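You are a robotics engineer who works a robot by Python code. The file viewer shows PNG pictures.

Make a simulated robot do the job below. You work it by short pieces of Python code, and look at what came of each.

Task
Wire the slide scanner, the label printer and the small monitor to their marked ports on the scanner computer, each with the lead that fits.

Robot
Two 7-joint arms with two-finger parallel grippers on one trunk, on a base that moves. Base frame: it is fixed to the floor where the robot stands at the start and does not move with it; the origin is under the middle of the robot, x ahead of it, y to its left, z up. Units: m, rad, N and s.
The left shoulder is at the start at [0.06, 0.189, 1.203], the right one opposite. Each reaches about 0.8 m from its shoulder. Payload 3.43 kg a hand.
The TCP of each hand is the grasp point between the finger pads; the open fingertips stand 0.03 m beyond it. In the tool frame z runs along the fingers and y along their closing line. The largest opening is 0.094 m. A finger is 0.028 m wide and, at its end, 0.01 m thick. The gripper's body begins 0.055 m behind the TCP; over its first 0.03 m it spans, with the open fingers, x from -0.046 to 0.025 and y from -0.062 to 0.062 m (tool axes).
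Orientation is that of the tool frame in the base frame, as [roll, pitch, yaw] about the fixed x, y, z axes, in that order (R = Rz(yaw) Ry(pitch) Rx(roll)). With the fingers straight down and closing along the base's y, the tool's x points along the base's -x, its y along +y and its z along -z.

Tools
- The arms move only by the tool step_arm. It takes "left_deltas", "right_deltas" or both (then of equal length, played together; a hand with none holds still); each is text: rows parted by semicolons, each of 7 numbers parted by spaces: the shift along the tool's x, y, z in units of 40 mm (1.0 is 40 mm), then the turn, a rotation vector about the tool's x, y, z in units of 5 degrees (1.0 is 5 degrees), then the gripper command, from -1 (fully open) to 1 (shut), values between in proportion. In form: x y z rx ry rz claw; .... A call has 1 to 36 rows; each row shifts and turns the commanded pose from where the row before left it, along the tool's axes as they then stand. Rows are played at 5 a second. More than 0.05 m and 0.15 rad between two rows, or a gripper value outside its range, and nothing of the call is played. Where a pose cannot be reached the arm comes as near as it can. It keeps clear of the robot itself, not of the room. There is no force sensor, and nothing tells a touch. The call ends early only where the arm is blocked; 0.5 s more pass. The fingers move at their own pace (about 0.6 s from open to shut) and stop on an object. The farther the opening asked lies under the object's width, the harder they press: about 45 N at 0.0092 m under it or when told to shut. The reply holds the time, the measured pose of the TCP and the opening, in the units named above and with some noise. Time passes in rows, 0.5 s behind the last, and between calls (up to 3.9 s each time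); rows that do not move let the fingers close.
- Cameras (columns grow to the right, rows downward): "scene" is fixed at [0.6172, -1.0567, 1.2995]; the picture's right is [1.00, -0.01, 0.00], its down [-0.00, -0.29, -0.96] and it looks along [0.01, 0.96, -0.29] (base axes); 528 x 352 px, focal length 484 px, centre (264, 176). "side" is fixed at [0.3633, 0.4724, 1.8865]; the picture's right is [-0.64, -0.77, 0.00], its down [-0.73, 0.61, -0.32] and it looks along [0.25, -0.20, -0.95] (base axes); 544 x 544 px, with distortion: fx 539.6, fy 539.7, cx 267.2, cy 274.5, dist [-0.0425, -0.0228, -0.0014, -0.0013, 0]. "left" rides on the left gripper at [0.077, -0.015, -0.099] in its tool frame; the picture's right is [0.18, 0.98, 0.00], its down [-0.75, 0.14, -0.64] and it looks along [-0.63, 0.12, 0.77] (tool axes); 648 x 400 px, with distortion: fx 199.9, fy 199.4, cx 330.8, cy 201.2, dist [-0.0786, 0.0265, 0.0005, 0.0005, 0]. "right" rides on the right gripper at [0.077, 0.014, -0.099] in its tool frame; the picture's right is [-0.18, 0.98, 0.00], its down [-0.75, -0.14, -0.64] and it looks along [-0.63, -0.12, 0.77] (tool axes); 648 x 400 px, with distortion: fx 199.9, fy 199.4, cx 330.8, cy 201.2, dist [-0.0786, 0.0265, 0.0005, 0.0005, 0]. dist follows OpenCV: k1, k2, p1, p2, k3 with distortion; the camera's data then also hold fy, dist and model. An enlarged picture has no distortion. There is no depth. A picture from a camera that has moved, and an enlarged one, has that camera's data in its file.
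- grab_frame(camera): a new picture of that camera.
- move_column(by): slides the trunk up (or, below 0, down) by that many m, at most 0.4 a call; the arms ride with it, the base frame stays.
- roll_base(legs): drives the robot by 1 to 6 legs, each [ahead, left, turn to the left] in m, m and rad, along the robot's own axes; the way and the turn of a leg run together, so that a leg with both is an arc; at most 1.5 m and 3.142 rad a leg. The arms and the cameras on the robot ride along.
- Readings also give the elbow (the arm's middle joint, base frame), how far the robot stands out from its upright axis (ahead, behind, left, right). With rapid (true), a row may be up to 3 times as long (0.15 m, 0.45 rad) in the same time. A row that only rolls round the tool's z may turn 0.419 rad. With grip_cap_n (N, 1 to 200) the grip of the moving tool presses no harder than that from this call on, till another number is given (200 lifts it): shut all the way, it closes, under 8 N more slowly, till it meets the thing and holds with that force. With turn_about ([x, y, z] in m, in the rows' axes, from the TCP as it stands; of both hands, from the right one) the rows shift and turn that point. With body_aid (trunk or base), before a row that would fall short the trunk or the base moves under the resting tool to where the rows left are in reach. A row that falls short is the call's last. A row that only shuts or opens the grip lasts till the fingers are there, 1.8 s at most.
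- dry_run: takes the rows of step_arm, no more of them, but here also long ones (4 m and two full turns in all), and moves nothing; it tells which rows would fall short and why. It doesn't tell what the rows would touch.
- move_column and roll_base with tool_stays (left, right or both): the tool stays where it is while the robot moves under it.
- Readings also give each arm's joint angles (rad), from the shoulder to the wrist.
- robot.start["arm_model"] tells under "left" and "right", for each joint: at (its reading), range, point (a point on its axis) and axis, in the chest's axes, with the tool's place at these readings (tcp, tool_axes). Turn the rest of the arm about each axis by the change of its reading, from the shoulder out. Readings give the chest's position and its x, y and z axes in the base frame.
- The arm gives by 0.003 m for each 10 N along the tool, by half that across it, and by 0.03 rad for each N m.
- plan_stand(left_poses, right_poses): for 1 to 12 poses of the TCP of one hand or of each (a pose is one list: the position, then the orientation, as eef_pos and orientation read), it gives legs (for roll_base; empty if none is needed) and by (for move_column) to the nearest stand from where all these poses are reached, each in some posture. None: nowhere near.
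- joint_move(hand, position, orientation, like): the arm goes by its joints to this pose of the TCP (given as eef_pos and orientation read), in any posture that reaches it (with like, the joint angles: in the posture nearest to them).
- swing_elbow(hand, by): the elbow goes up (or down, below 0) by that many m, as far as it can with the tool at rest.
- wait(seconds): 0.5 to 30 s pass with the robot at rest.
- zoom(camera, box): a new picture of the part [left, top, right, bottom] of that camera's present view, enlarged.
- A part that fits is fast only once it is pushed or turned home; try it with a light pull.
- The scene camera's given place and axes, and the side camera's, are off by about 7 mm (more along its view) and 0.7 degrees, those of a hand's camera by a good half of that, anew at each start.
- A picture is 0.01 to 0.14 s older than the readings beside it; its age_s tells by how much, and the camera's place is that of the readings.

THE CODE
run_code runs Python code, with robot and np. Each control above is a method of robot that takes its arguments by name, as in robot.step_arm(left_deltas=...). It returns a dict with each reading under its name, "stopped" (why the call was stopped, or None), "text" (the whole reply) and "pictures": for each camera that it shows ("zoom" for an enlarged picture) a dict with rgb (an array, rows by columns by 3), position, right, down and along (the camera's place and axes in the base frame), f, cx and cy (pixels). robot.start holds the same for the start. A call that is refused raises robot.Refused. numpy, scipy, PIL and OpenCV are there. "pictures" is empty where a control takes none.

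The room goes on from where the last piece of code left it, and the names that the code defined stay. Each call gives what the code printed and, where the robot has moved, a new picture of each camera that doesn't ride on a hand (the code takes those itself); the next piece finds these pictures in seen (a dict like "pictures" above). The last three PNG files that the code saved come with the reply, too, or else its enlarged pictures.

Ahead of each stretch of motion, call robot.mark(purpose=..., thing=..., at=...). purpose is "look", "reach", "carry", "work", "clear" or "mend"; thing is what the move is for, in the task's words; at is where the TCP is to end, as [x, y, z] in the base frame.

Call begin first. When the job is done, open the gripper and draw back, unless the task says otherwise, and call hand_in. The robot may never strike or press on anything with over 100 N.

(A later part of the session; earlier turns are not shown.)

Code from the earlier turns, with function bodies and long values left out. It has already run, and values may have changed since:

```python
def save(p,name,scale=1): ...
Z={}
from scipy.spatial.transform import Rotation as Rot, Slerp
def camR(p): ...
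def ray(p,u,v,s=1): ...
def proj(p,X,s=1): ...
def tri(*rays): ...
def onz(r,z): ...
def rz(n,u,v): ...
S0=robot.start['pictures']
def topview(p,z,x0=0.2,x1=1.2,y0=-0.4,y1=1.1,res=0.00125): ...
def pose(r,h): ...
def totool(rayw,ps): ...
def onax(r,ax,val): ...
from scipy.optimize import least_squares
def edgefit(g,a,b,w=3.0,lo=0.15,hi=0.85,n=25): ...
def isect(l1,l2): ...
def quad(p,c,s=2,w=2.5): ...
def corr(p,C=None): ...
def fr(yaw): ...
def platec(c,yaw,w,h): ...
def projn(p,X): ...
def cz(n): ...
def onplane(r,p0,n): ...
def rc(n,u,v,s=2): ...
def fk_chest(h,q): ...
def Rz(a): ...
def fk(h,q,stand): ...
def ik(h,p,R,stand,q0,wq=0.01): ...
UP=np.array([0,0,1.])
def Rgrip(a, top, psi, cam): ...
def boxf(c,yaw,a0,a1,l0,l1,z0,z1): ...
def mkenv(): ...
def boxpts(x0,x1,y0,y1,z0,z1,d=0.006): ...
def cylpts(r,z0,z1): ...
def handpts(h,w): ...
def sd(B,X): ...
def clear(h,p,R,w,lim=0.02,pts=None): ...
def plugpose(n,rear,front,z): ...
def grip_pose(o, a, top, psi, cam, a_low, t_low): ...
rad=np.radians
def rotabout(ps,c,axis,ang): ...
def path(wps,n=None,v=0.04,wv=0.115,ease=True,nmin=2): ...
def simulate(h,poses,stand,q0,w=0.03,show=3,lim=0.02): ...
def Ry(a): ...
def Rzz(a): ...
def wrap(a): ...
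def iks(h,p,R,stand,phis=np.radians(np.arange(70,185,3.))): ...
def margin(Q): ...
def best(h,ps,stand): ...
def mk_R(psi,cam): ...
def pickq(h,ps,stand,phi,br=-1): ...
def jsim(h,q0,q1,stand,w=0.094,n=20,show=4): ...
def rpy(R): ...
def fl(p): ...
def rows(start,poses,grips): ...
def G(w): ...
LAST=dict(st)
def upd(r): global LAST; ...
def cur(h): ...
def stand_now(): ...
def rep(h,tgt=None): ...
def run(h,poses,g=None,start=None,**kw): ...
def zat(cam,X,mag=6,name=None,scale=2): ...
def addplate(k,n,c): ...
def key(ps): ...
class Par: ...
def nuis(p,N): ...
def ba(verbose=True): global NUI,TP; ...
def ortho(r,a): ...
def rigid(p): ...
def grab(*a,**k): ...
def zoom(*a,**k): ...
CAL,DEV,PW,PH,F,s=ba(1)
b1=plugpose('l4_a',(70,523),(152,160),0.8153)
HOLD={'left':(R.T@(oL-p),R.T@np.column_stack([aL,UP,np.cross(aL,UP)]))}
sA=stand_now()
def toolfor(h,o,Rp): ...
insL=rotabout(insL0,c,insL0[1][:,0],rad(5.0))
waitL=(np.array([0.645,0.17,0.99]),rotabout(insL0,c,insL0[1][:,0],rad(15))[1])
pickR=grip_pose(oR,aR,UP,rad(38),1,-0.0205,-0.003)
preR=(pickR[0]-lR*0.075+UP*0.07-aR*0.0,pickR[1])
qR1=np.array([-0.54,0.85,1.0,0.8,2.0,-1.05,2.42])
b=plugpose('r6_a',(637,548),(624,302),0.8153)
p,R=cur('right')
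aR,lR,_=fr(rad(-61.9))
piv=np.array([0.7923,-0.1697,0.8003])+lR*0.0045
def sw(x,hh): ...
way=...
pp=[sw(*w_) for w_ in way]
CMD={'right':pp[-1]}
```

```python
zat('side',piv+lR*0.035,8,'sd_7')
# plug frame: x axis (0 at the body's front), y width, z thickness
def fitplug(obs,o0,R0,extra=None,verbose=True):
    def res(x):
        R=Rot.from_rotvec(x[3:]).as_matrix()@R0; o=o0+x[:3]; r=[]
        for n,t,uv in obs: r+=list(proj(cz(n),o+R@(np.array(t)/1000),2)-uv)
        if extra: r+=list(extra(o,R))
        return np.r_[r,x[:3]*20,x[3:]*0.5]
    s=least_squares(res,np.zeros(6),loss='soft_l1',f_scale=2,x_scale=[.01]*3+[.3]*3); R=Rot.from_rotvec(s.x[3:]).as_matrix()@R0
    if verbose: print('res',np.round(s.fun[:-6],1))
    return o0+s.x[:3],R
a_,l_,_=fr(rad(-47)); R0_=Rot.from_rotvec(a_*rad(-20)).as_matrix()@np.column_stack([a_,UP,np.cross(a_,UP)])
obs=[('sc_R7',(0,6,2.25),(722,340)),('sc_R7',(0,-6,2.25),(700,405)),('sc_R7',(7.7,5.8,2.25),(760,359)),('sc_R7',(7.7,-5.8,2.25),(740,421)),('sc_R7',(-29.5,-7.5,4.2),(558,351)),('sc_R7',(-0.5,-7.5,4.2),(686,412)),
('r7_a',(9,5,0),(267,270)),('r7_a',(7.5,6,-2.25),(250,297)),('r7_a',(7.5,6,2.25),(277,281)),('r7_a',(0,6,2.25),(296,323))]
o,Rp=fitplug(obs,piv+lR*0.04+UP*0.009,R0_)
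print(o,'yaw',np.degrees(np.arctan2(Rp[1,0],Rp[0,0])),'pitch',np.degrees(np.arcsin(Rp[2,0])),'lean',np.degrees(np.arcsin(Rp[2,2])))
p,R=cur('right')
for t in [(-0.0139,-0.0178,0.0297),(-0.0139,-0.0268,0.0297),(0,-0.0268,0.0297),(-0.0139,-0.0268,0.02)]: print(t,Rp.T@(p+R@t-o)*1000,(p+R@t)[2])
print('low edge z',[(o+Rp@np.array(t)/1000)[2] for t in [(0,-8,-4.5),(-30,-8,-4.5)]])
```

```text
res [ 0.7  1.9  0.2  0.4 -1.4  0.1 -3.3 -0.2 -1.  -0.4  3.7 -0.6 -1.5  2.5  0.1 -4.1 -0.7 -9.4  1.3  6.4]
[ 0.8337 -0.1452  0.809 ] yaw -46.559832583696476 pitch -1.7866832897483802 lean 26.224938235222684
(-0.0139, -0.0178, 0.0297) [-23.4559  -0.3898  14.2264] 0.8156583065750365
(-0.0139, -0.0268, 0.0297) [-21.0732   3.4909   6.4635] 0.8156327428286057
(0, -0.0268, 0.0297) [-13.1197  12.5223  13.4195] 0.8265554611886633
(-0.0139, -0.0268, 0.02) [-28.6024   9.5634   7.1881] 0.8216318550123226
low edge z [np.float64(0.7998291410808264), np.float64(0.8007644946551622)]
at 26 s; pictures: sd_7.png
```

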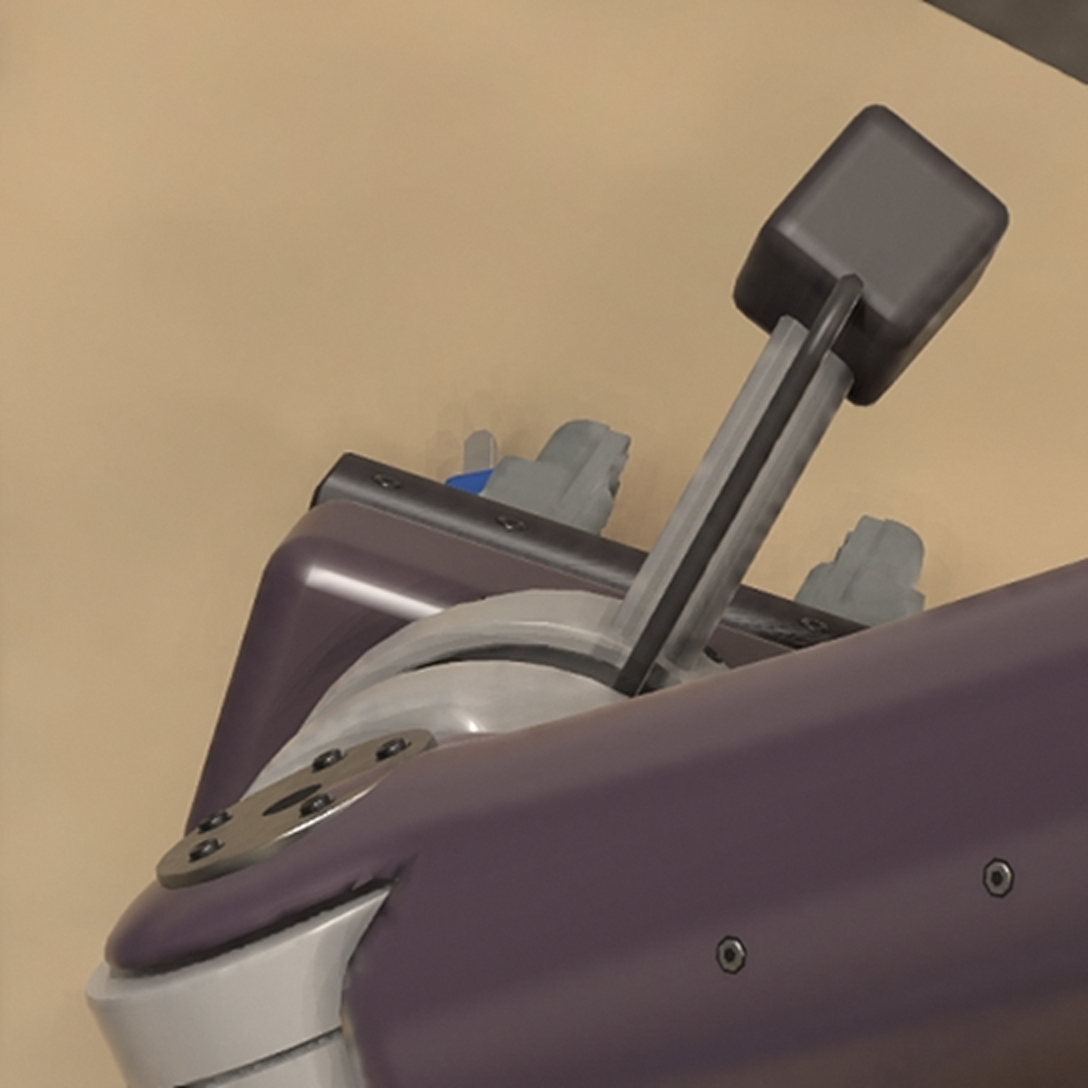

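```python
a_,l_,_=fr(rad(-47)); c0=CMD['right']
corner=c0[0]+c0[1]@np.array([-0.0139,-0.027,0.0297])
pp=[]
for d,hh,yw in [(0.002,0.0006,2),(0.005,0.0013,5),(0.009,0.0018,8),(0.013,0.002,10)]:
    q=rotabout(c0,corner,UP,rad(yw)); pp.append((q[0]+l_*d+UP*hh,q[1]))
robot.mark(purpose='mend',thing='blue lead, plug for the computer (tip it flat)',at=fl(pp[-1][0]))
r=run('right',pp,start=c0); CMD['right']=pp[-1]
zat('right',o+l_*0.005-a_*0.012,4,'r8_a')
zat('scene',o+[0,0.01,0.01],6,'sc_R8')
```

```text
right p=[ 0.7968 -0.1284  0.846 ] w=0.0335 q=[-0.52  1.34  0.46  0.69  1.92 -0.98  2.34] err mm [0.3 0.6 0.2] deg [-0.23 -0.02 -0.12] | stand [ 0.2111 -0.0573 -0.002   1.2015] t 27.0 stopped None
at 27 s; pictures: scene, side, r8_a.png, sc_R8.png
```

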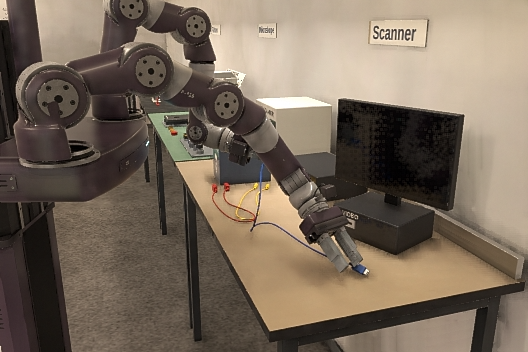

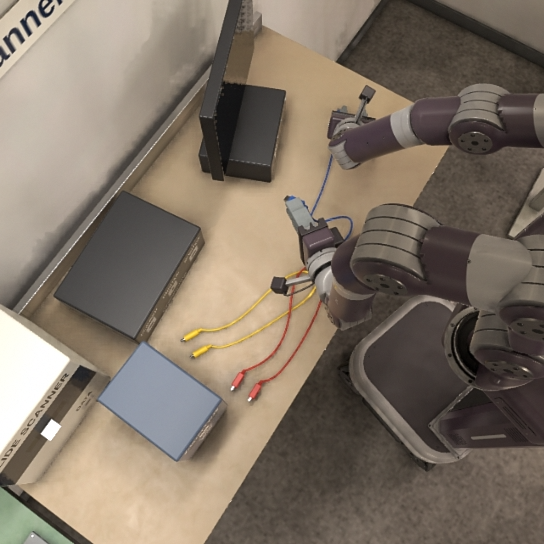

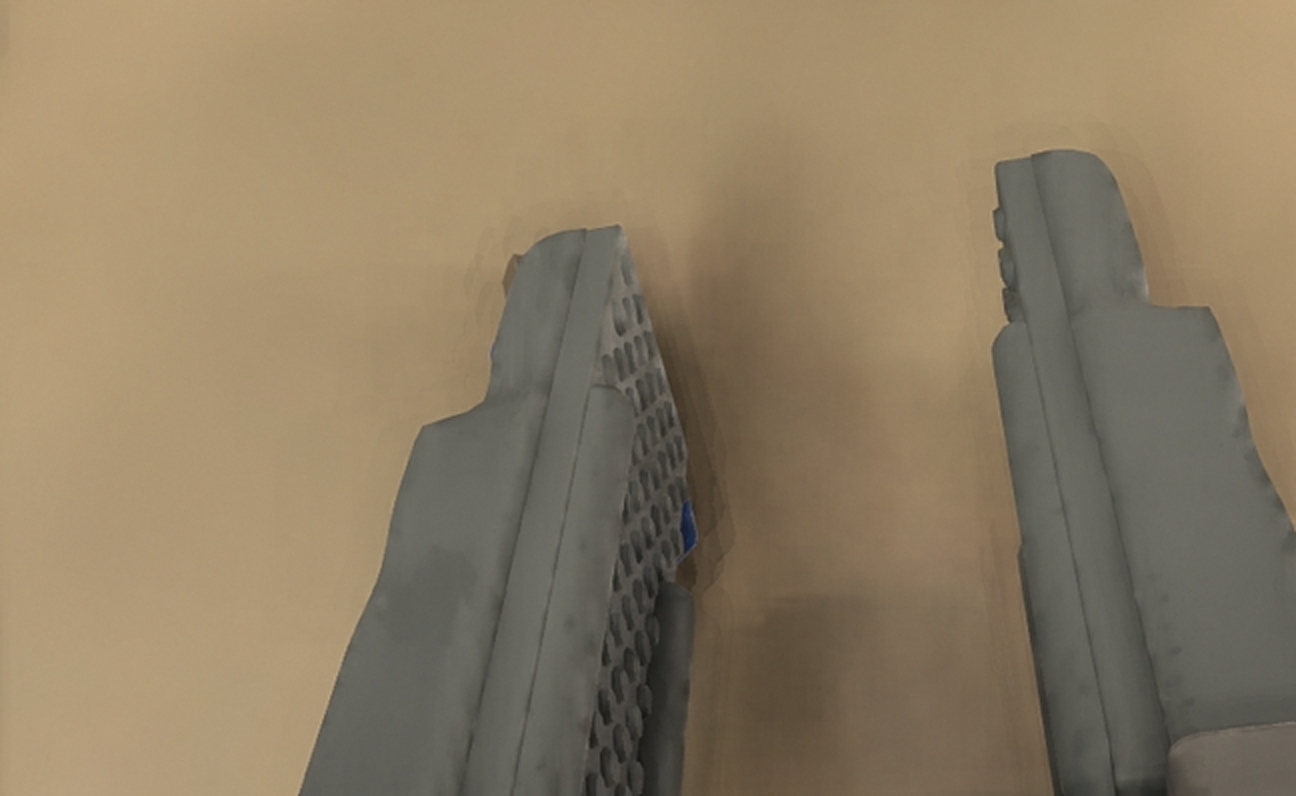

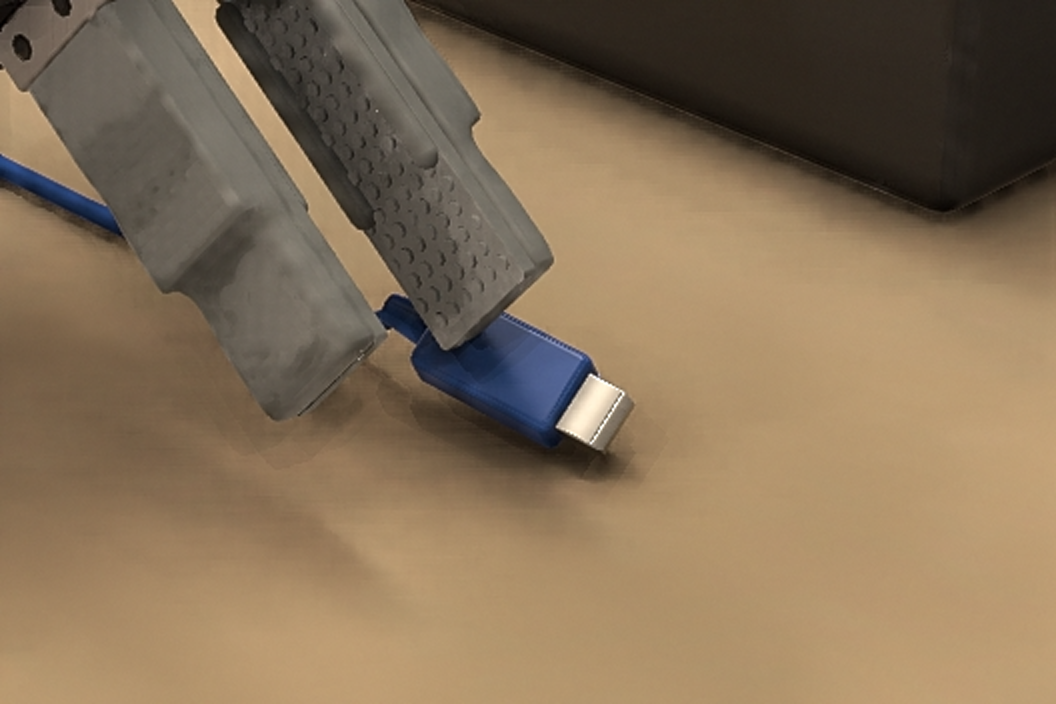

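```python
a_,l_,_=fr(rad(-47)); R0_=Rot.from_rotvec(a_*rad(-48)).as_matrix()@np.column_stack([a_,UP,np.cross(a_,UP)])
obs=[('sc_R8',(0,6,2.25),(590,374)),('sc_R8',(0,-6,2.25),(557,426)),('sc_R8',(7.5,6,2.25),(623,392)),('sc_R8',(7.5,-6,2.25),(590,445)),('sc_R8',(-29.5,-7.5,4.2),(413,362)),('sc_R8',(-0.5,-7.5,4.2),(545,429)),('sc_R8',(-0.5,7.5,4.2),(587,360)),('sc_R8',(-40,0,0),(389,304)),
('r8_a',(8.6,5.6,0),(513,257))]
def tablec(o,R): return [(min((o+R@np.array(t)/1000)[2] for t in [(-1,-7.6,-4.1),(-29,-7.6,-4.1)])-0.8003)*3000]
o,Rp=fitplug(obs,o,R0_,tablec)
print(o,'yaw',np.degrees(np.arctan2(Rp[1,0],Rp[0,0])),'pitch',np.degrees(np.arcsin(Rp[2,0])),'lean',np.degrees(np.arcsin(Rp[2,2])))
p,R=cur('right')
for t in [(-0.0139,-0.0178,0.0297),(-0.0139,-0.0268,0.0297),(0,-0.0268,0.0297),(-0.0139,-0.0268,0.02)]: print(t,Rp.T@(p+R@t-o)*1000,(p+R@t)[2])
print('low edge z',[(o+Rp@np.array(t)/1000)[2] for t in [(0,-8,-4.5),(-30,-8,-4.5)]])
zoom('scene',[235,160,385,290],'sc_cab8')
zoom('scene',[335,250,380,280],'sc_R8b')
```

```text
res [-0.7 -3.4 -1.2  2.1  2.  -2.7  1.5  2.1 -1.9 -3.4  1.2  1.6  1.1 -1.4  2.   1.8  2.8  1.7  1.7]
[ 0.8423 -0.1358  0.809 ] yaw -44.123252974550894 pitch -7.635086254926358 lean 42.46040566186651
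(-0.0139, -0.0178, 0.0297) [-21.4433  -3.7462  11.2954] 0.81677350055989
(-0.0139, -0.0268, 0.0297) [-20.2159   2.4316   4.8668] 0.8167536813573331
(0, -0.0268, 0.0297) [-13.3073  10.4423  13.8839] 0.8277363089164689
(-0.0139, -0.0268, 0.02) [-28.5283   6.7336   7.4137] 0.8226993155948772
low edge z [np.float64(0.8001743643914742), np.float64(0.8041602650938664)]
at 27 s; pictures: sc_cab8.png, sc_R8b.png
```

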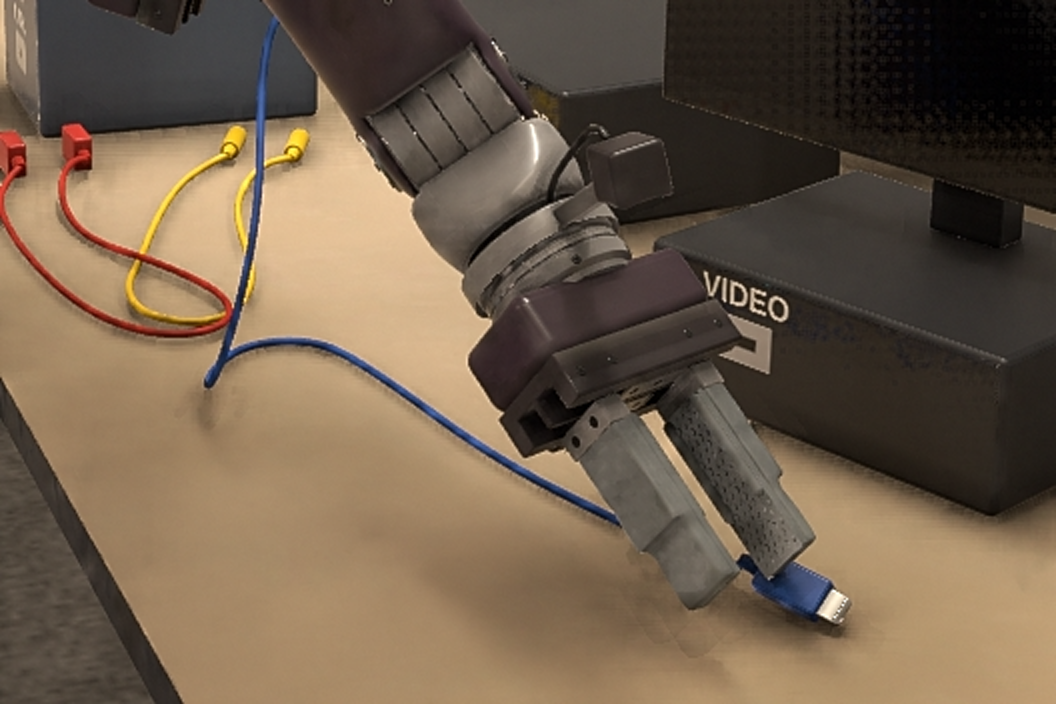

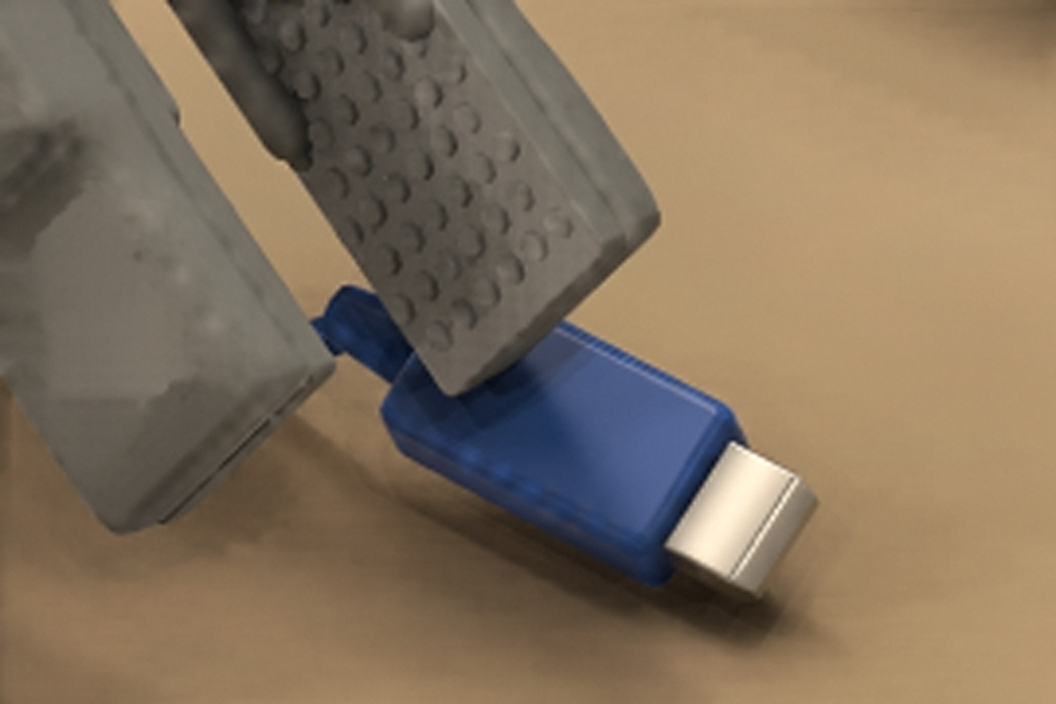

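```python
a_,l_,_=fr(rad(-45)); pv=o+Rp@np.array([0,-0.008,-0.0045]); pv[2]=0.8003
tgt=grip_pose(pv+l_*(0.008-0.017),a_,UP,rad(38),1,-0.0205,0.026)
c0=CMD['right']
pp=path([c0,(c0[0]+UP*0.008+l_*0.002,c0[1]),tgt],n=4)
robot.mark(purpose='mend',thing='blue lead, plug for the computer (tip it flat)',at=fl(tgt[0]))
r=run('right',pp,start=c0); CMD['right']=pp[-1]
zat('right',pv-a_*0.012,4,'r9_a')
zat('scene',pv+[0,0.01,0.01],8,'sc_R9')
```

```text
right p=[ 0.8089 -0.1186  0.8558] w=0.0335 q=[-0.52  1.29  0.49  0.72  1.84 -0.91  2.31] err mm [ 0.4 -0.8 -0. ] deg [-0.36  0.16 -0.17] | stand [ 0.2111 -0.0573 -0.002   1.2015] t 28.3 stopped None
at 28 s; pictures: scene, side, r9_a.png, sc_R9.png
```

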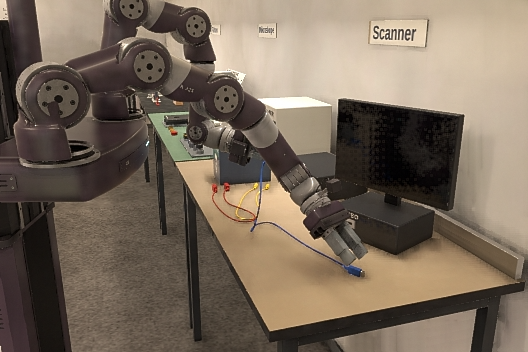

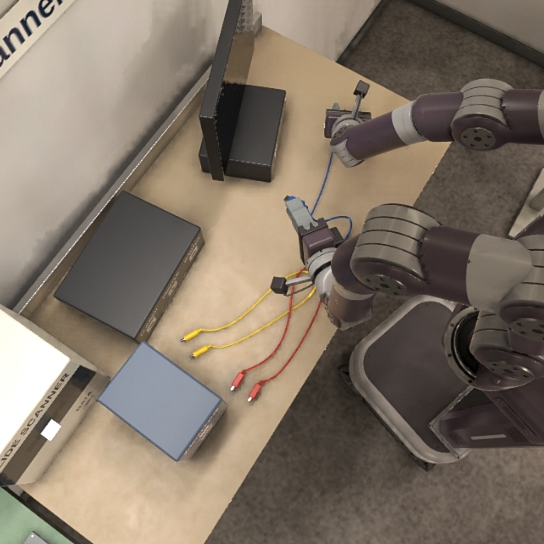

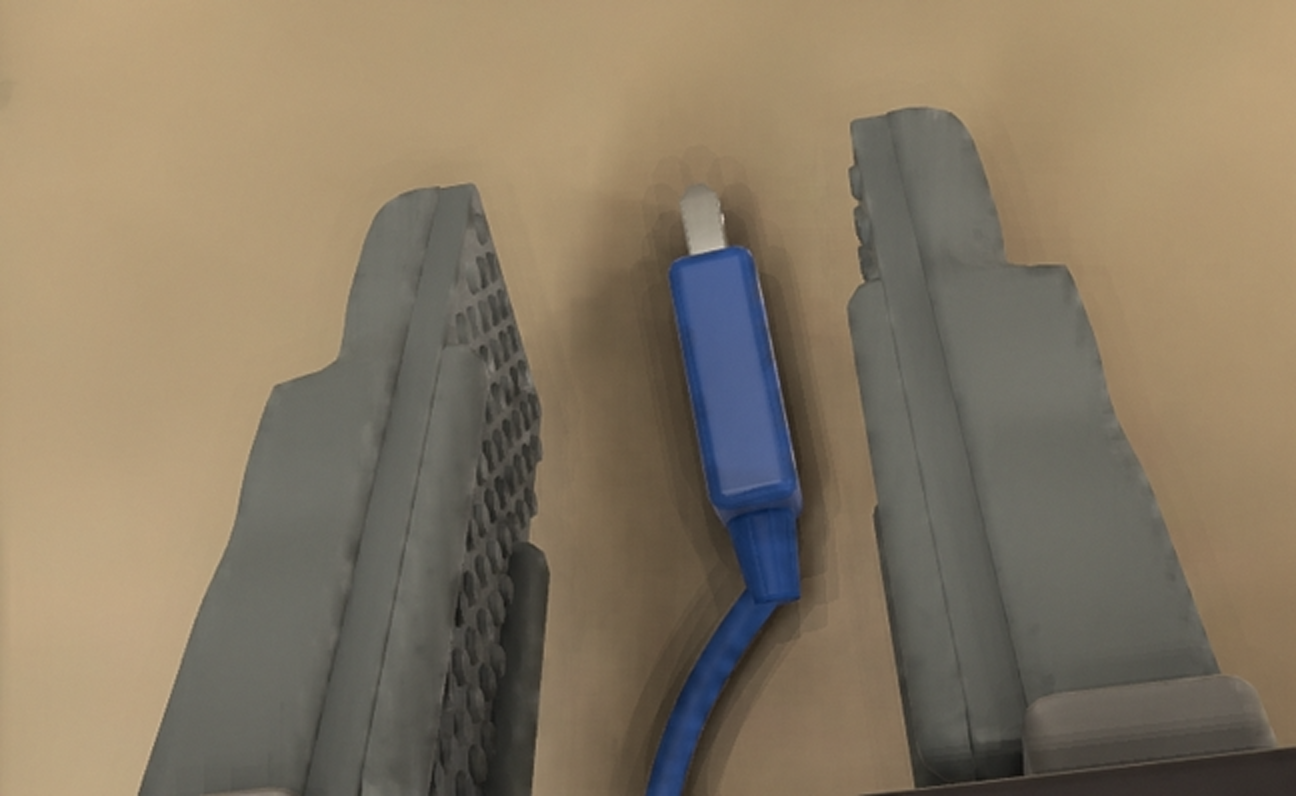

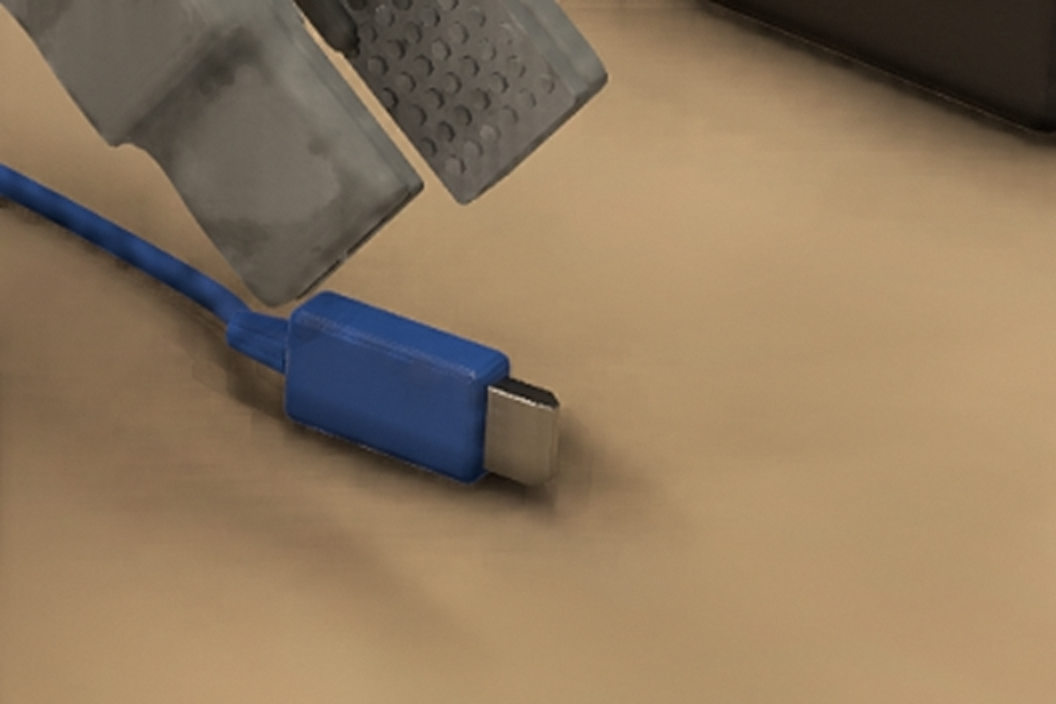

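```python
b=plugpose('r9_a',(756,502),(708,252),0.8153); print(b,np.degrees(b[1]))
a_,l_,_=fr(b[1]); pv=np.r_[b[0][:2],0.8003]-l_*0.0045
def sw2(x,hh): return grip_pose(pv-l_*(x+0.0172),a_,UP,rad(38),1,-0.0195,hh)
c0=CMD['right']
way=[(-0.0165,0.018),(-0.0145,0.0095),(-0.0115,0.0075),(-0.009,0.0088),(-0.0065,0.011),(-0.0035,0.0125),(0,0.0130),(0.0035,0.0125),(0.0068,0.0112),(0.009,0.0100),(0.009,0.0105),(0.006,0.0145),(-0.002,0.0155),(-0.009,0.0155)]
pp=[sw2(*w_) for w_ in way]
robot.mark(purpose='mend',thing='blue lead, plug for the computer (tip it flat)',at=fl(pp[9][0]))
r=run('right',pp[:9],start=c0); CMD['right']=pp[8]
zat('right',pv-a_*0.012-l_*0.008,4,'r10_a')
zat('scene',pv+[0,0.01,0.01],6,'sc_R10')
```

```text
(array([ 0.8321, -0.1438,  0.8153]), np.float64(-0.7256486953244657), np.float64(0.02961509568689105)) -41.57660765126644
right p=[ 0.7886 -0.1421  0.8417] w=0.0335 q=[-0.49  1.17  0.67  0.8   1.64 -0.84  2.5 ] err mm [1.2 0.1 0.7] deg [ 0.03 -0.06 -0.06] | stand [ 0.2111 -0.0573 -0.002   1.2015] t 30.3 stopped None
at 30 s; pictures: scene, side, r10_a.png, sc_R10.png
```

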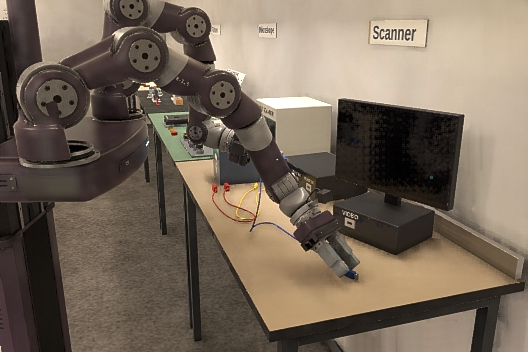

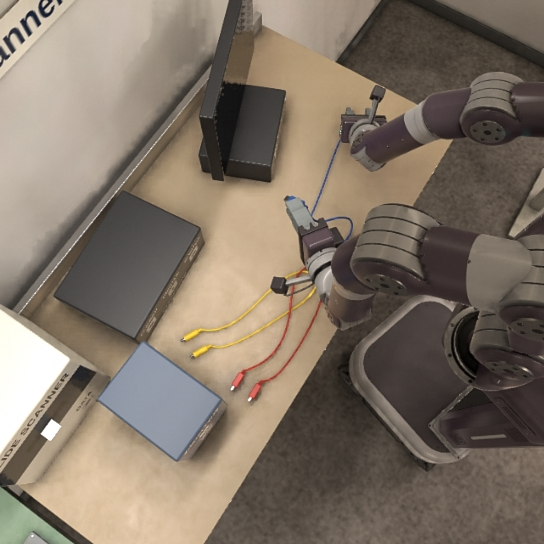

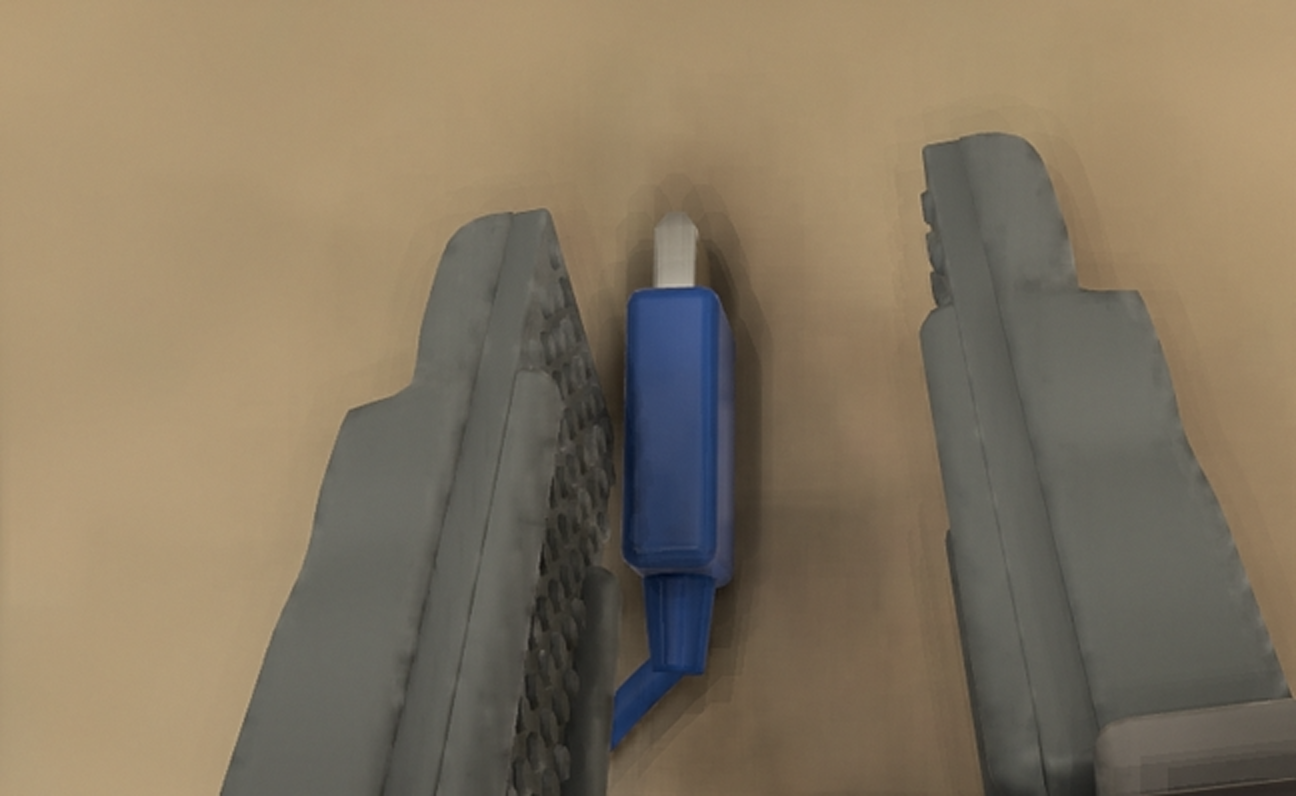

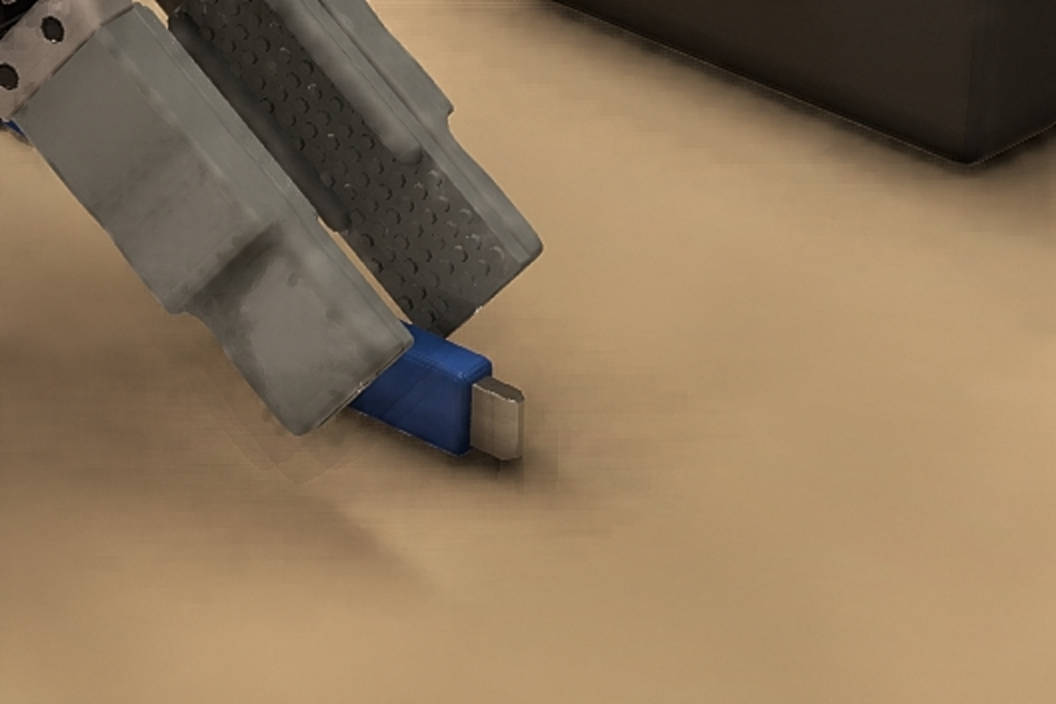

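```python
b=plugpose('r10_a',(669,566),(670,290),0.8153); print(b,np.degrees(b[1]))
aR,lR,_=fr(b[1]); oR=np.r_[b[0][:2],0.8082]-lR*0.0002
print('cam vs cmd',cur('right')[0]-CMD['right'][0])
# yellow and red leads as point clouds
sd0=corr(dict(S0['side'],cam='side'))
def cloud(rgb,p,col,z):
    f=rgb.astype(int); r_,g_,b_=f[...,0],f[...,1],f[...,2]
    m={'y':(r_>170)&(g_>140)&(b_<90),'r':(r_>150)&(g_<110)&(b_<110)&(r_-g_>70),'b':(b_-r_>45)&(b_>110)&(r_<100)}[col]
    return np.array([onz(ray(p,u+.5,v+.5),z) for v,u in zip(*np.nonzero(m))])
YC=cloud(sd0['rgb'],sd0,'y',0.804); RC=cloud(sd0['rgb'],sd0,'r',0.806); print(len(YC),len(RC))
def overcloud(h,ps,w,C,hgt=0.016):
    X=np.vstack([ps[0]+v@ps[1].T for v in handpts(h,w).values()]); X=X[X[:,2]<0.8+hgt]
    return np.linalg.norm(X[:,None,:2]-C[None,:,:2],axis=2).min() if len(X) else 1
c,y=DEV['c_scn']; a,l,u=fr(y)
for psi in (45,50,53):
    i0=grip_pose(c,a,-l,rad(psi),1,-0.025,-0.006); sg=np.sign(i0[1][2,1]); i1=rotabout(i0,c,i0[1][:,0],rad(5)*sg)
    print(psi,i1[1][:,2],clear('right',*i1,0.009,0.03),overcloud('right',i1,0.009,YC),overcloud('right',(i1[0]-a*0.014,i1[1]),0.009,YC))
    if psi==50: insR=i1
pickR=grip_pose(oR,aR,UP,rad(50),1,-0.025,-0.006); print(best('right',pickR,sA))
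for stB in [(0.15,0.27,0,1.2),(0.15,0.27,0,1.12),(0.13,0.30,0.15,1.15),(0.17,0.24,0.1,1.12)]:
    print(stB,best('left',insL,stB)[-1],best('right',insR,stB).get(-1))
```

```text
(array([ 0.8169, -0.1543,  0.8153]), np.float64(-0.833307304459781), np.float64(0.029527434705361594)) -47.744991582968574
cam vs cmd [0.0012 0.0001 0.0007]
378 495
45 [ 0.3749  0.923  -0.0872] {'fing-table': 24.6, 'fing-computer': 3.8, 'body-table': 3.2, 'wrist-table': 16.2, 'cam-table': 18.5, 'cam-computer': 29.6, 'wj-table': 10.1} 0.007651571361851242 0.0004264993630331983
50 [ 0.293   0.9521 -0.0872] {'fing-table': 24.4, 'fing-computer': 2.3, 'body-table': 3.0, 'wrist-table': 16.0, 'cam-table': 18.3, 'cam-computer': 14.8, 'wj-table': 9.9} 0.012913234999645603 0.008023061963018918
53 [ 0.2428  0.9662 -0.0872] {'fing-table': 24.3, 'fing-computer': 1.4, 'body-table': 2.9, 'wrist-table': 15.9, 'cam-table': 18.2, 'cam-computer': 6.0, 'wj-table': 9.8} 0.01684564578037174 0.012629017829160955
{1: (np.float64(0.23), array([-0.46,  1.32,  0.28,  0.99, -1.18,  0.73, -0.87])), -1: (np.float64(0.76), array([-0.46,  1.24,  0.5 ,  0.79,  2.02, -0.75,  2.2 ]))}
(0.15, 0.27, 0, 1.2) (np.float64(0.59), array([ 0.95,  1.36,  0.8 ,  0.73, -1.29, -1.42, -1.33])) (np.float64(0.65), array([-0.43,  1.75,  0.2 ,  0.68, -0.95, -1.16, -1.17]))
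(0.15, 0.27, 0, 1.12) (np.float64(0.59), array([ 0.95,  1.  ,  0.95,  0.95, -1.29, -1.42, -1.33])) (np.float64(0.81), array([-0.43,  1.34,  0.44,  0.91, -0.93, -1.19, -1.21]))
(0.13, 0.3, 0.15, 1.15) (np.float64(0.63), array([ 0.64,  1.1 ,  1.03,  0.72, -1.14, -1.36, -1.3 ])) (np.float64(0.76), array([-0.2 ,  1.35,  0.57,  0.81, -0.99, -1.25, -1.24]))
(0.17, 0.24, 0.1, 1.12) (np.float64(0.61), array([ 0.89,  1.01,  1.01,  0.77, -1.34, -1.4 , -1.23])) (np.float64(0.81), array([-0.42,  1.21,  0.65,  0.88, -0.82, -1.2 , -1.28]))
at 30 s; pictures: none, as the robot has not moved
```

```python
oR=oR-np.array([0.0006,0,0])
pickR=grip_pose(oR,aR,UP,rad(50),1,-0.025,-0.0060)
c0=CMD['right']; sl=Slerp([0,1],Rot.from_matrix([c0[1],pickR[1]]))
pp=[]
for t,hh in [(0.3,0.0095),(0.65,0.008),(0.92,0.0035),(1,0.0005),(1,0)]:
    R=sl(t).as_matrix(); k0=c0[0]+c0[1]@[-0.014,0,0.03]; k1=pickR[0]+pickR[1]@[-0.014,0,0.03]
    k=k0+(k1-k0)*min(1,t*1.15); k[2]=k1[2]+hh; pp.append((k-R@[-0.014,0,0.03],R))
g=[G(0.034),G(0.032),G(0.028),G(0.024),G(0.018),G(0.012),1,1]
robot.mark(purpose='reach',thing='blue lead, plug for the computer',at=fl(pickR[0]))
r=run('right',pp+[pp[-1]]*3,g,start=c0); CMD['right']=pickR
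zat('right',oR-aR*0.008,5,'r11_a')
zat('scene',oR+[0,0.01,0.01],6,'sc_R11')
```

```text
right p=[ 0.7939 -0.1302  0.8343] w=0.0089 q=[-0.46  1.24  0.48  0.81  2.02 -0.75  2.2 ] err mm [ 0.3 -0.6  0.1] deg [0.14 0.28 0.15] | stand [ 0.2111 -0.0573 -0.002   1.2015] t 32.9 stopped None
at 33 s; pictures: scene, side, r11_a.png, sc_R11.png
```

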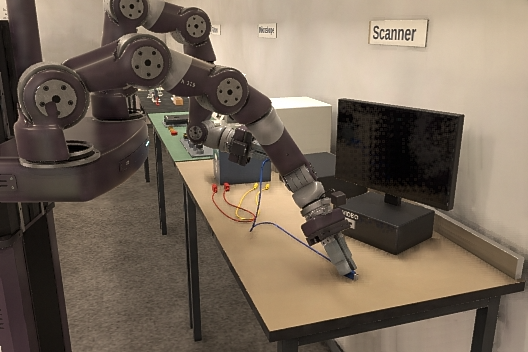

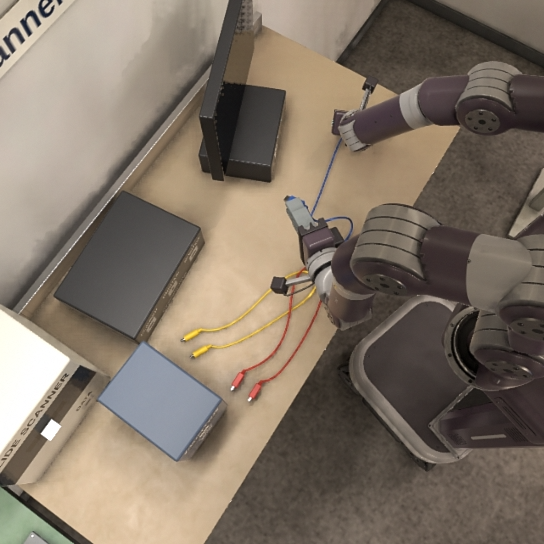

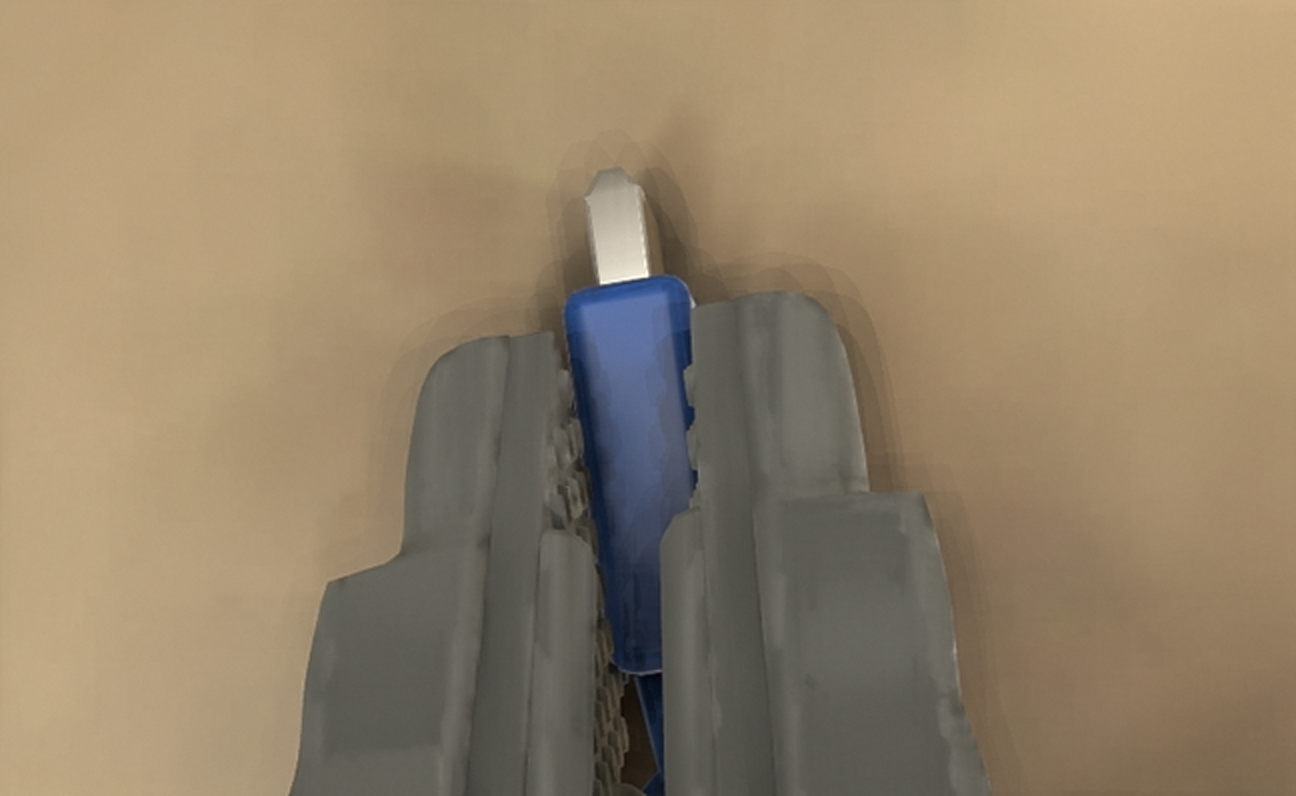

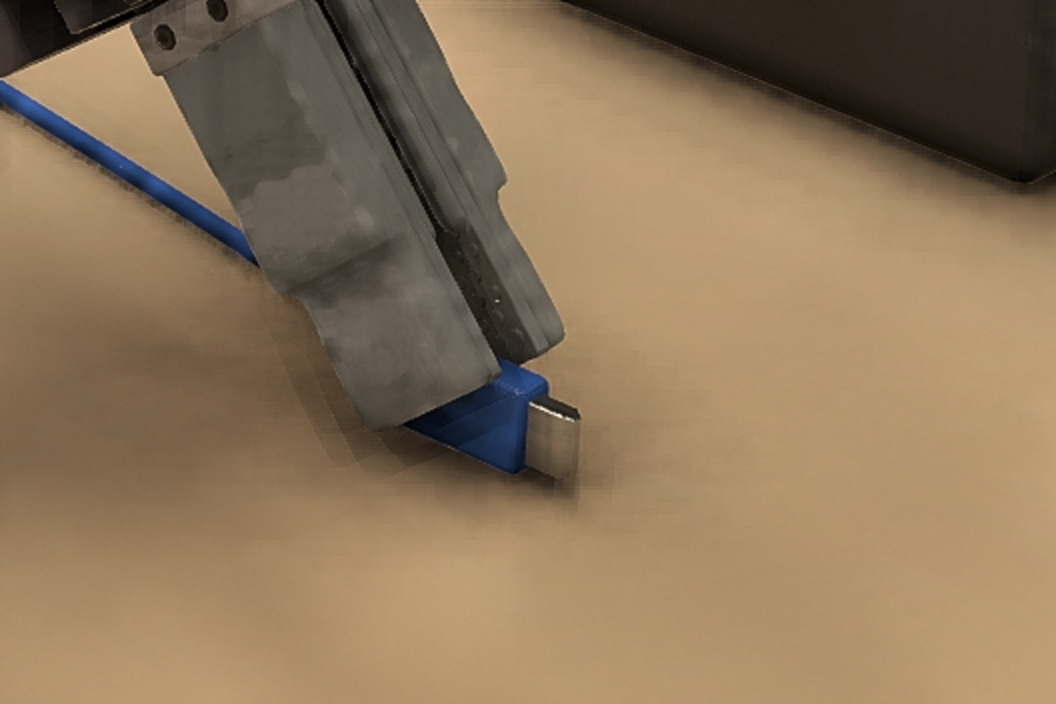

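```python
p,R=cur('right'); Z['r11_a']['tool']
f_=onz(rc('r11_a',626,280),0.8153); print('front',np.array([aR,lR,UP])@(f_-oR),'tip',np.array([aR,lR,UP])@(onz(rc('r11_a',613,168),0.8132)-oR))
o_=oR+aR*(aR@(f_-oR))
t=R.T@(o_-p); t[1]=0
HOLD['right']=(t,pickR[1].T@np.column_stack([aR,UP,np.cross(aR,UP)]))
t,Q=HOLD['left']; t[1]=0; HOLD['left']=(t,Rgrip(np.array([1,0,0.]),UP,rad(35),1).T@np.column_stack([[1,0,0.],UP,np.cross([1,0,0.],UP)]))
print(HOLD)
def ins(h,dev,side,gam,back=0.0,dl=0.0,dz=0.0,dyaw=0.0):
    c,y=dev; a,l,u=fr(y); o=c-a*back+l*dl+u*dz; a,l,u=fr(y+dyaw); top=l*side
    ps=toolfor(h,o,np.column_stack([a,top,np.cross(a,top)])); return rotabout(ps,o,ps[1][:,0],rad(gam)*np.sign(ps[1][2,1]))
mv=np.array([-0.04,0.33,0]); sB=(sA[0]+mv[0],sA[1]+mv[1],0,1.2)
carL=(np.array([0.55,0.72,1.19])-mv,ins('left',DEV['scn'],1,15)[1])
carR=(np.array([0.60,0.25,1.17])-mv,ins('right',DEV['c_scn'],-1,15,dyaw=rad(-15))[1])
c0=CMD['right']; sl=Slerp([0,1],Rot.from_matrix([c0[1],carR[1]]))
ppR=path([c0,(c0[0]+[-0.012,0.003,0.06],sl(0.05).as_matrix()),(np.array([0.73,-0.11,1.04]),sl(0.5).as_matrix()),carR],wv=0.125)
ppL=path([cur('left'),carL],n=len(ppR)); print(len(ppR))
qR=simulate('right',ppR,sA,LAST['right_joint angles'],0.009,lim=0.05); qL=simulate('left',ppL,sA,LAST['left_joint angles'],0.009,show=9,lim=0.05)
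print('plug distance',np.round([np.linalg.norm(a_[0]-b_[0]) for a_,b_ in zip(ppL,ppR)][::3],2))
print(robot.dry_run(left_deltas=rows(cur('left'),ppL,[1]*len(ppL)),right_deltas=rows(c0,ppR,[1]*len(ppR)))['text'])
```

```text
front [ 0.0007 -0.0005  0.0071] tip [ 0.01   -0.0005  0.005 ]
{'left': (array([0.0023, 0.    , 0.0424]), array([[ 0.5736,  0.8192,  0.    ],
       [ 0.    ,  0.    ,  1.    ],
       [ 0.8192, -0.5736,  0.    ]])), 'right': (array([0.0092, 0.    , 0.0415]), array([[ 0.766 ,  0.6428,  0.    ],
       [ 0.    ,  0.    ,  1.    ],
       [ 0.6428, -0.766 ,  0.    ]]))}
18
0 [ 0.792 -0.129  0.841] [-0.46  1.2   0.51  0.83  2.   -0.74  2.22] err 0.000 0.000 jump 0.04
3 [ 0.776 -0.125  0.914] [-0.44  0.8   0.69  1.1   1.89 -0.57  2.34] err 0.000 0.000 jump 0.18
6 [ 0.753 -0.118  0.987] [-0.35  0.28  1.05  1.22  1.63 -0.21  2.54] err 0.000 0.000 jump 0.17
9 [ 0.725 -0.108  1.05 ] [-0.23 -0.2   1.44  1.17  1.62  0.16  2.51] err 0.000 0.000 jump 0.14
12 [ 0.689 -0.096  1.11 ] [-0.1  -0.31  1.29  1.5   1.89  0.58  2.2 ] err 0.000 0.000 jump 0.15
15 [ 0.65  -0.083  1.159] [-0.02 -0.31  1.15  1.73  1.92  0.96  2.13] err 0.001 0.009 jump 0.09
16 [ 0.643 -0.081  1.167] [-0.03 -0.31  1.09  1.78  1.93  0.96  2.13] err 0.004 0.053 jump 0.06
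17 [ 0.64 -0.08  1.17] [-0.04 -0.31  1.07  1.8   1.93  0.96  2.13] err 0.005 0.070 jump 0.02
closest {'fing-table': (8.8, 0)}
0 [0.646 0.173 0.99 ] [ 0.51  0.23  1.39  1.58 -0.81 -1.35 -1.61] err 0.000 0.000 jump 0.01
9 [0.615 0.295 1.102] [ 0.97  0.01  1.09  1.74 -1.37 -1.24 -1.26] err 0.000 0.000 jump 0.06
17 [0.59 0.39 1.19] [ 1.19  0.04  0.84  1.6  -1.67 -1.32 -0.89] err 0.000 0.000 jump 0.01
closest {}
plug distance [0.37 0.37 0.4  0.42 0.45 0.47]
right hand would fall short: row 17 (row 17: joint 2, 6 at its end (1 is at the shoulder); short by 0.01 m and 0.052 rad; another posture of the arm reaches the last pose; with body_aid the robot looks for a place from which the rows are in reach)
at 33 s; pictures: scene, side
```

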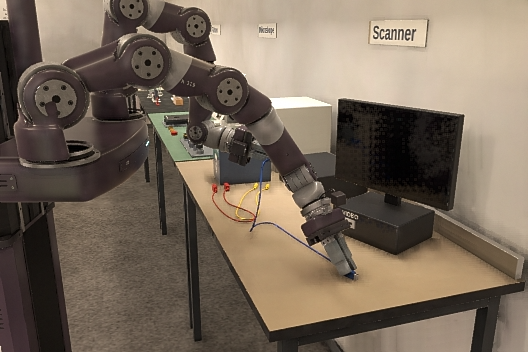

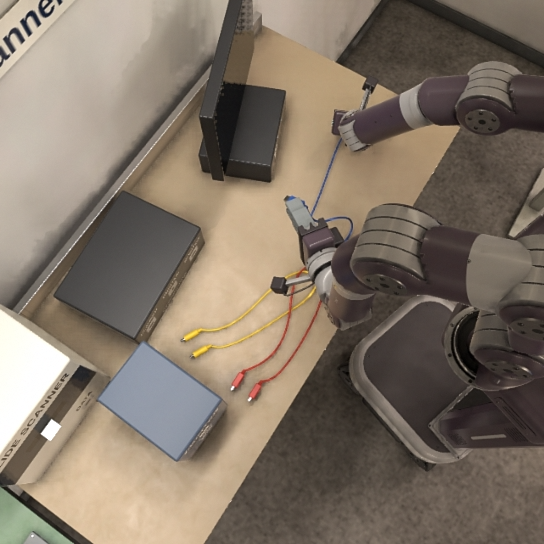

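```python
def Rypr(yaw,down,roll):
    # fingers point to yaw, 'down' below level; roll 0: camera on top, +90: camera to the right
    a,l,u=fr(rad(yaw)); R=Rgrip(a,UP,rad(down),1); return R@Rzz(rad(roll))
print(np.degrees(Rot.from_matrix(Rypr(72.9,5,90).T@ins('right',DEV['c_scn'],-1,5)[1]).as_rotvec()))
carR=(np.array([0.655,0.25,1.16])-mv,Rypr(55,6,88))
ppR=path([c0,(c0[0]+[-0.006,0.003,0.06],Rypr(-46,42,5)),(np.array([0.785,-0.12,0.98]),Rypr(-30,17,25)),(np.array([0.765,-0.10,1.08]),Rypr(8,2,55)),carR],wv=0.125)
carL=(np.array([0.56,0.72,1.18])-mv,ins('left',DEV['scn'],1,12)[1])
ppL=path([cur('left'),carL],n=len(ppR)); print(len(ppR))
qR=simulate('right',ppR,sA,LAST['right_joint angles'],0.009,lim=0.05)
print('plug distance',np.round([np.linalg.norm(a_[0]-b_[0]) for a_,b_ in zip(ppL,ppR)][::3],2))
print(robot.dry_run(left_deltas=rows(cur('left'),ppL,[1]*len(ppL)),right_deltas=rows(c0,ppR,[1]*len(ppR)))['text'])
```

```text
[-0.      0.0055  0.0005]
26
0 [ 0.793 -0.129  0.84 ] [-0.46  1.22  0.51  0.82  1.99 -0.76  2.24] err 0.000 0.000 jump 0.04
3 [ 0.787 -0.126  0.897] [-0.51  1.01  0.63  0.92  1.84 -0.85  2.46] err 0.000 0.000 jump 0.10
6 [ 0.786 -0.122  0.956] [-0.56  0.78  0.89  0.97  1.43 -0.98  2.93] err 0.000 0.000 jump 0.14
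9 [ 0.783 -0.117  1.004] [-0.55  0.4   1.66  0.38  1.25 -0.95  3.  ] err 0.001 0.013 jump 0.27
10 [ 0.781 -0.114  1.019] [-0.55  0.31  1.66  0.44  1.24 -0.9   3.  ] err 0.010 0.093 jump 0.08
11 [ 0.778 -0.111  1.034] [-0.55  0.22  1.66  0.5   1.23 -0.85  3.  ] err 0.017 0.172 jump 0.09
12 [ 0.775 -0.107  1.048] [-0.54  0.13  1.66  0.56  1.22 -0.78  3.  ] err 0.024 0.251 jump 0.09
13 [ 0.771 -0.104  1.062] [-0.53  0.03  1.66  0.62  1.22 -0.71  3.  ] err 0.030 0.329 jump 0.10
14 [ 0.767 -0.101  1.075] [-0.52 -0.07  1.66  0.68  1.21 -0.62  3.  ] err 0.036 0.406 jump 0.10
15 [ 0.763 -0.099  1.086] [-0.48 -0.19  1.66  0.76  1.22 -0.48  3.  ] err 0.038 0.448 jump 0.14
16 [ 0.757 -0.096  1.098] [-0.43 -0.3   1.66  0.83  1.24 -0.29  3.  ] err 0.038 0.453 jump 0.19
17 [ 0.75  -0.093  1.108] [-0.37 -0.31  1.66  0.8   1.26 -0.11  3.  ] err 0.041 0.449 jump 0.18
18 [ 0.742 -0.091  1.119] [-0.21 -0.28  1.66  1.17  2.78  0.89  1.4 ] err 0.000 0.000 jump 1.60
21 [ 0.714 -0.084  1.146] [-0.07 -0.31  1.54  1.27  2.24  0.96  1.91] err 0.003 0.024 jump 0.17
22 [ 0.706 -0.082  1.153] [-0.06 -0.31  1.49  1.29  2.14  0.96  2.02] err 0.006 0.060 jump 0.11
23 [ 0.7   -0.081  1.157] [-0.06 -0.31  1.46  1.32  2.08  0.96  2.09] err 0.009 0.091 jump 0.07
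24 [ 0.697 -0.08   1.159] [-0.06 -0.31  1.44  1.33  2.04  0.96  2.13] err 0.010 0.111 jump 0.04
25 [ 0.695 -0.08   1.16 ] [-0.06 -0.31  1.43  1.34  2.03  0.96  2.15] err 0.011 0.120 jump 0.02
closest {'fing-table': (8.1, 0)}
plug distance [0.37 0.36 0.38 0.4  0.42 0.44 0.45 0.47 0.48]
right hand would fall short: row 11, 12, 13, 14, 15, 16, 17, 18, 19, 20, 21, 22, 24 (row 11: joint 3, 7 at its end (1 is at the shoulder); short by 0.016 m and 0.122 rad; another posture of the arm reaches the last pose; with body_aid the robot looks for a place from which the rows are in reach)
at 33 s; pictures: scene, side
```

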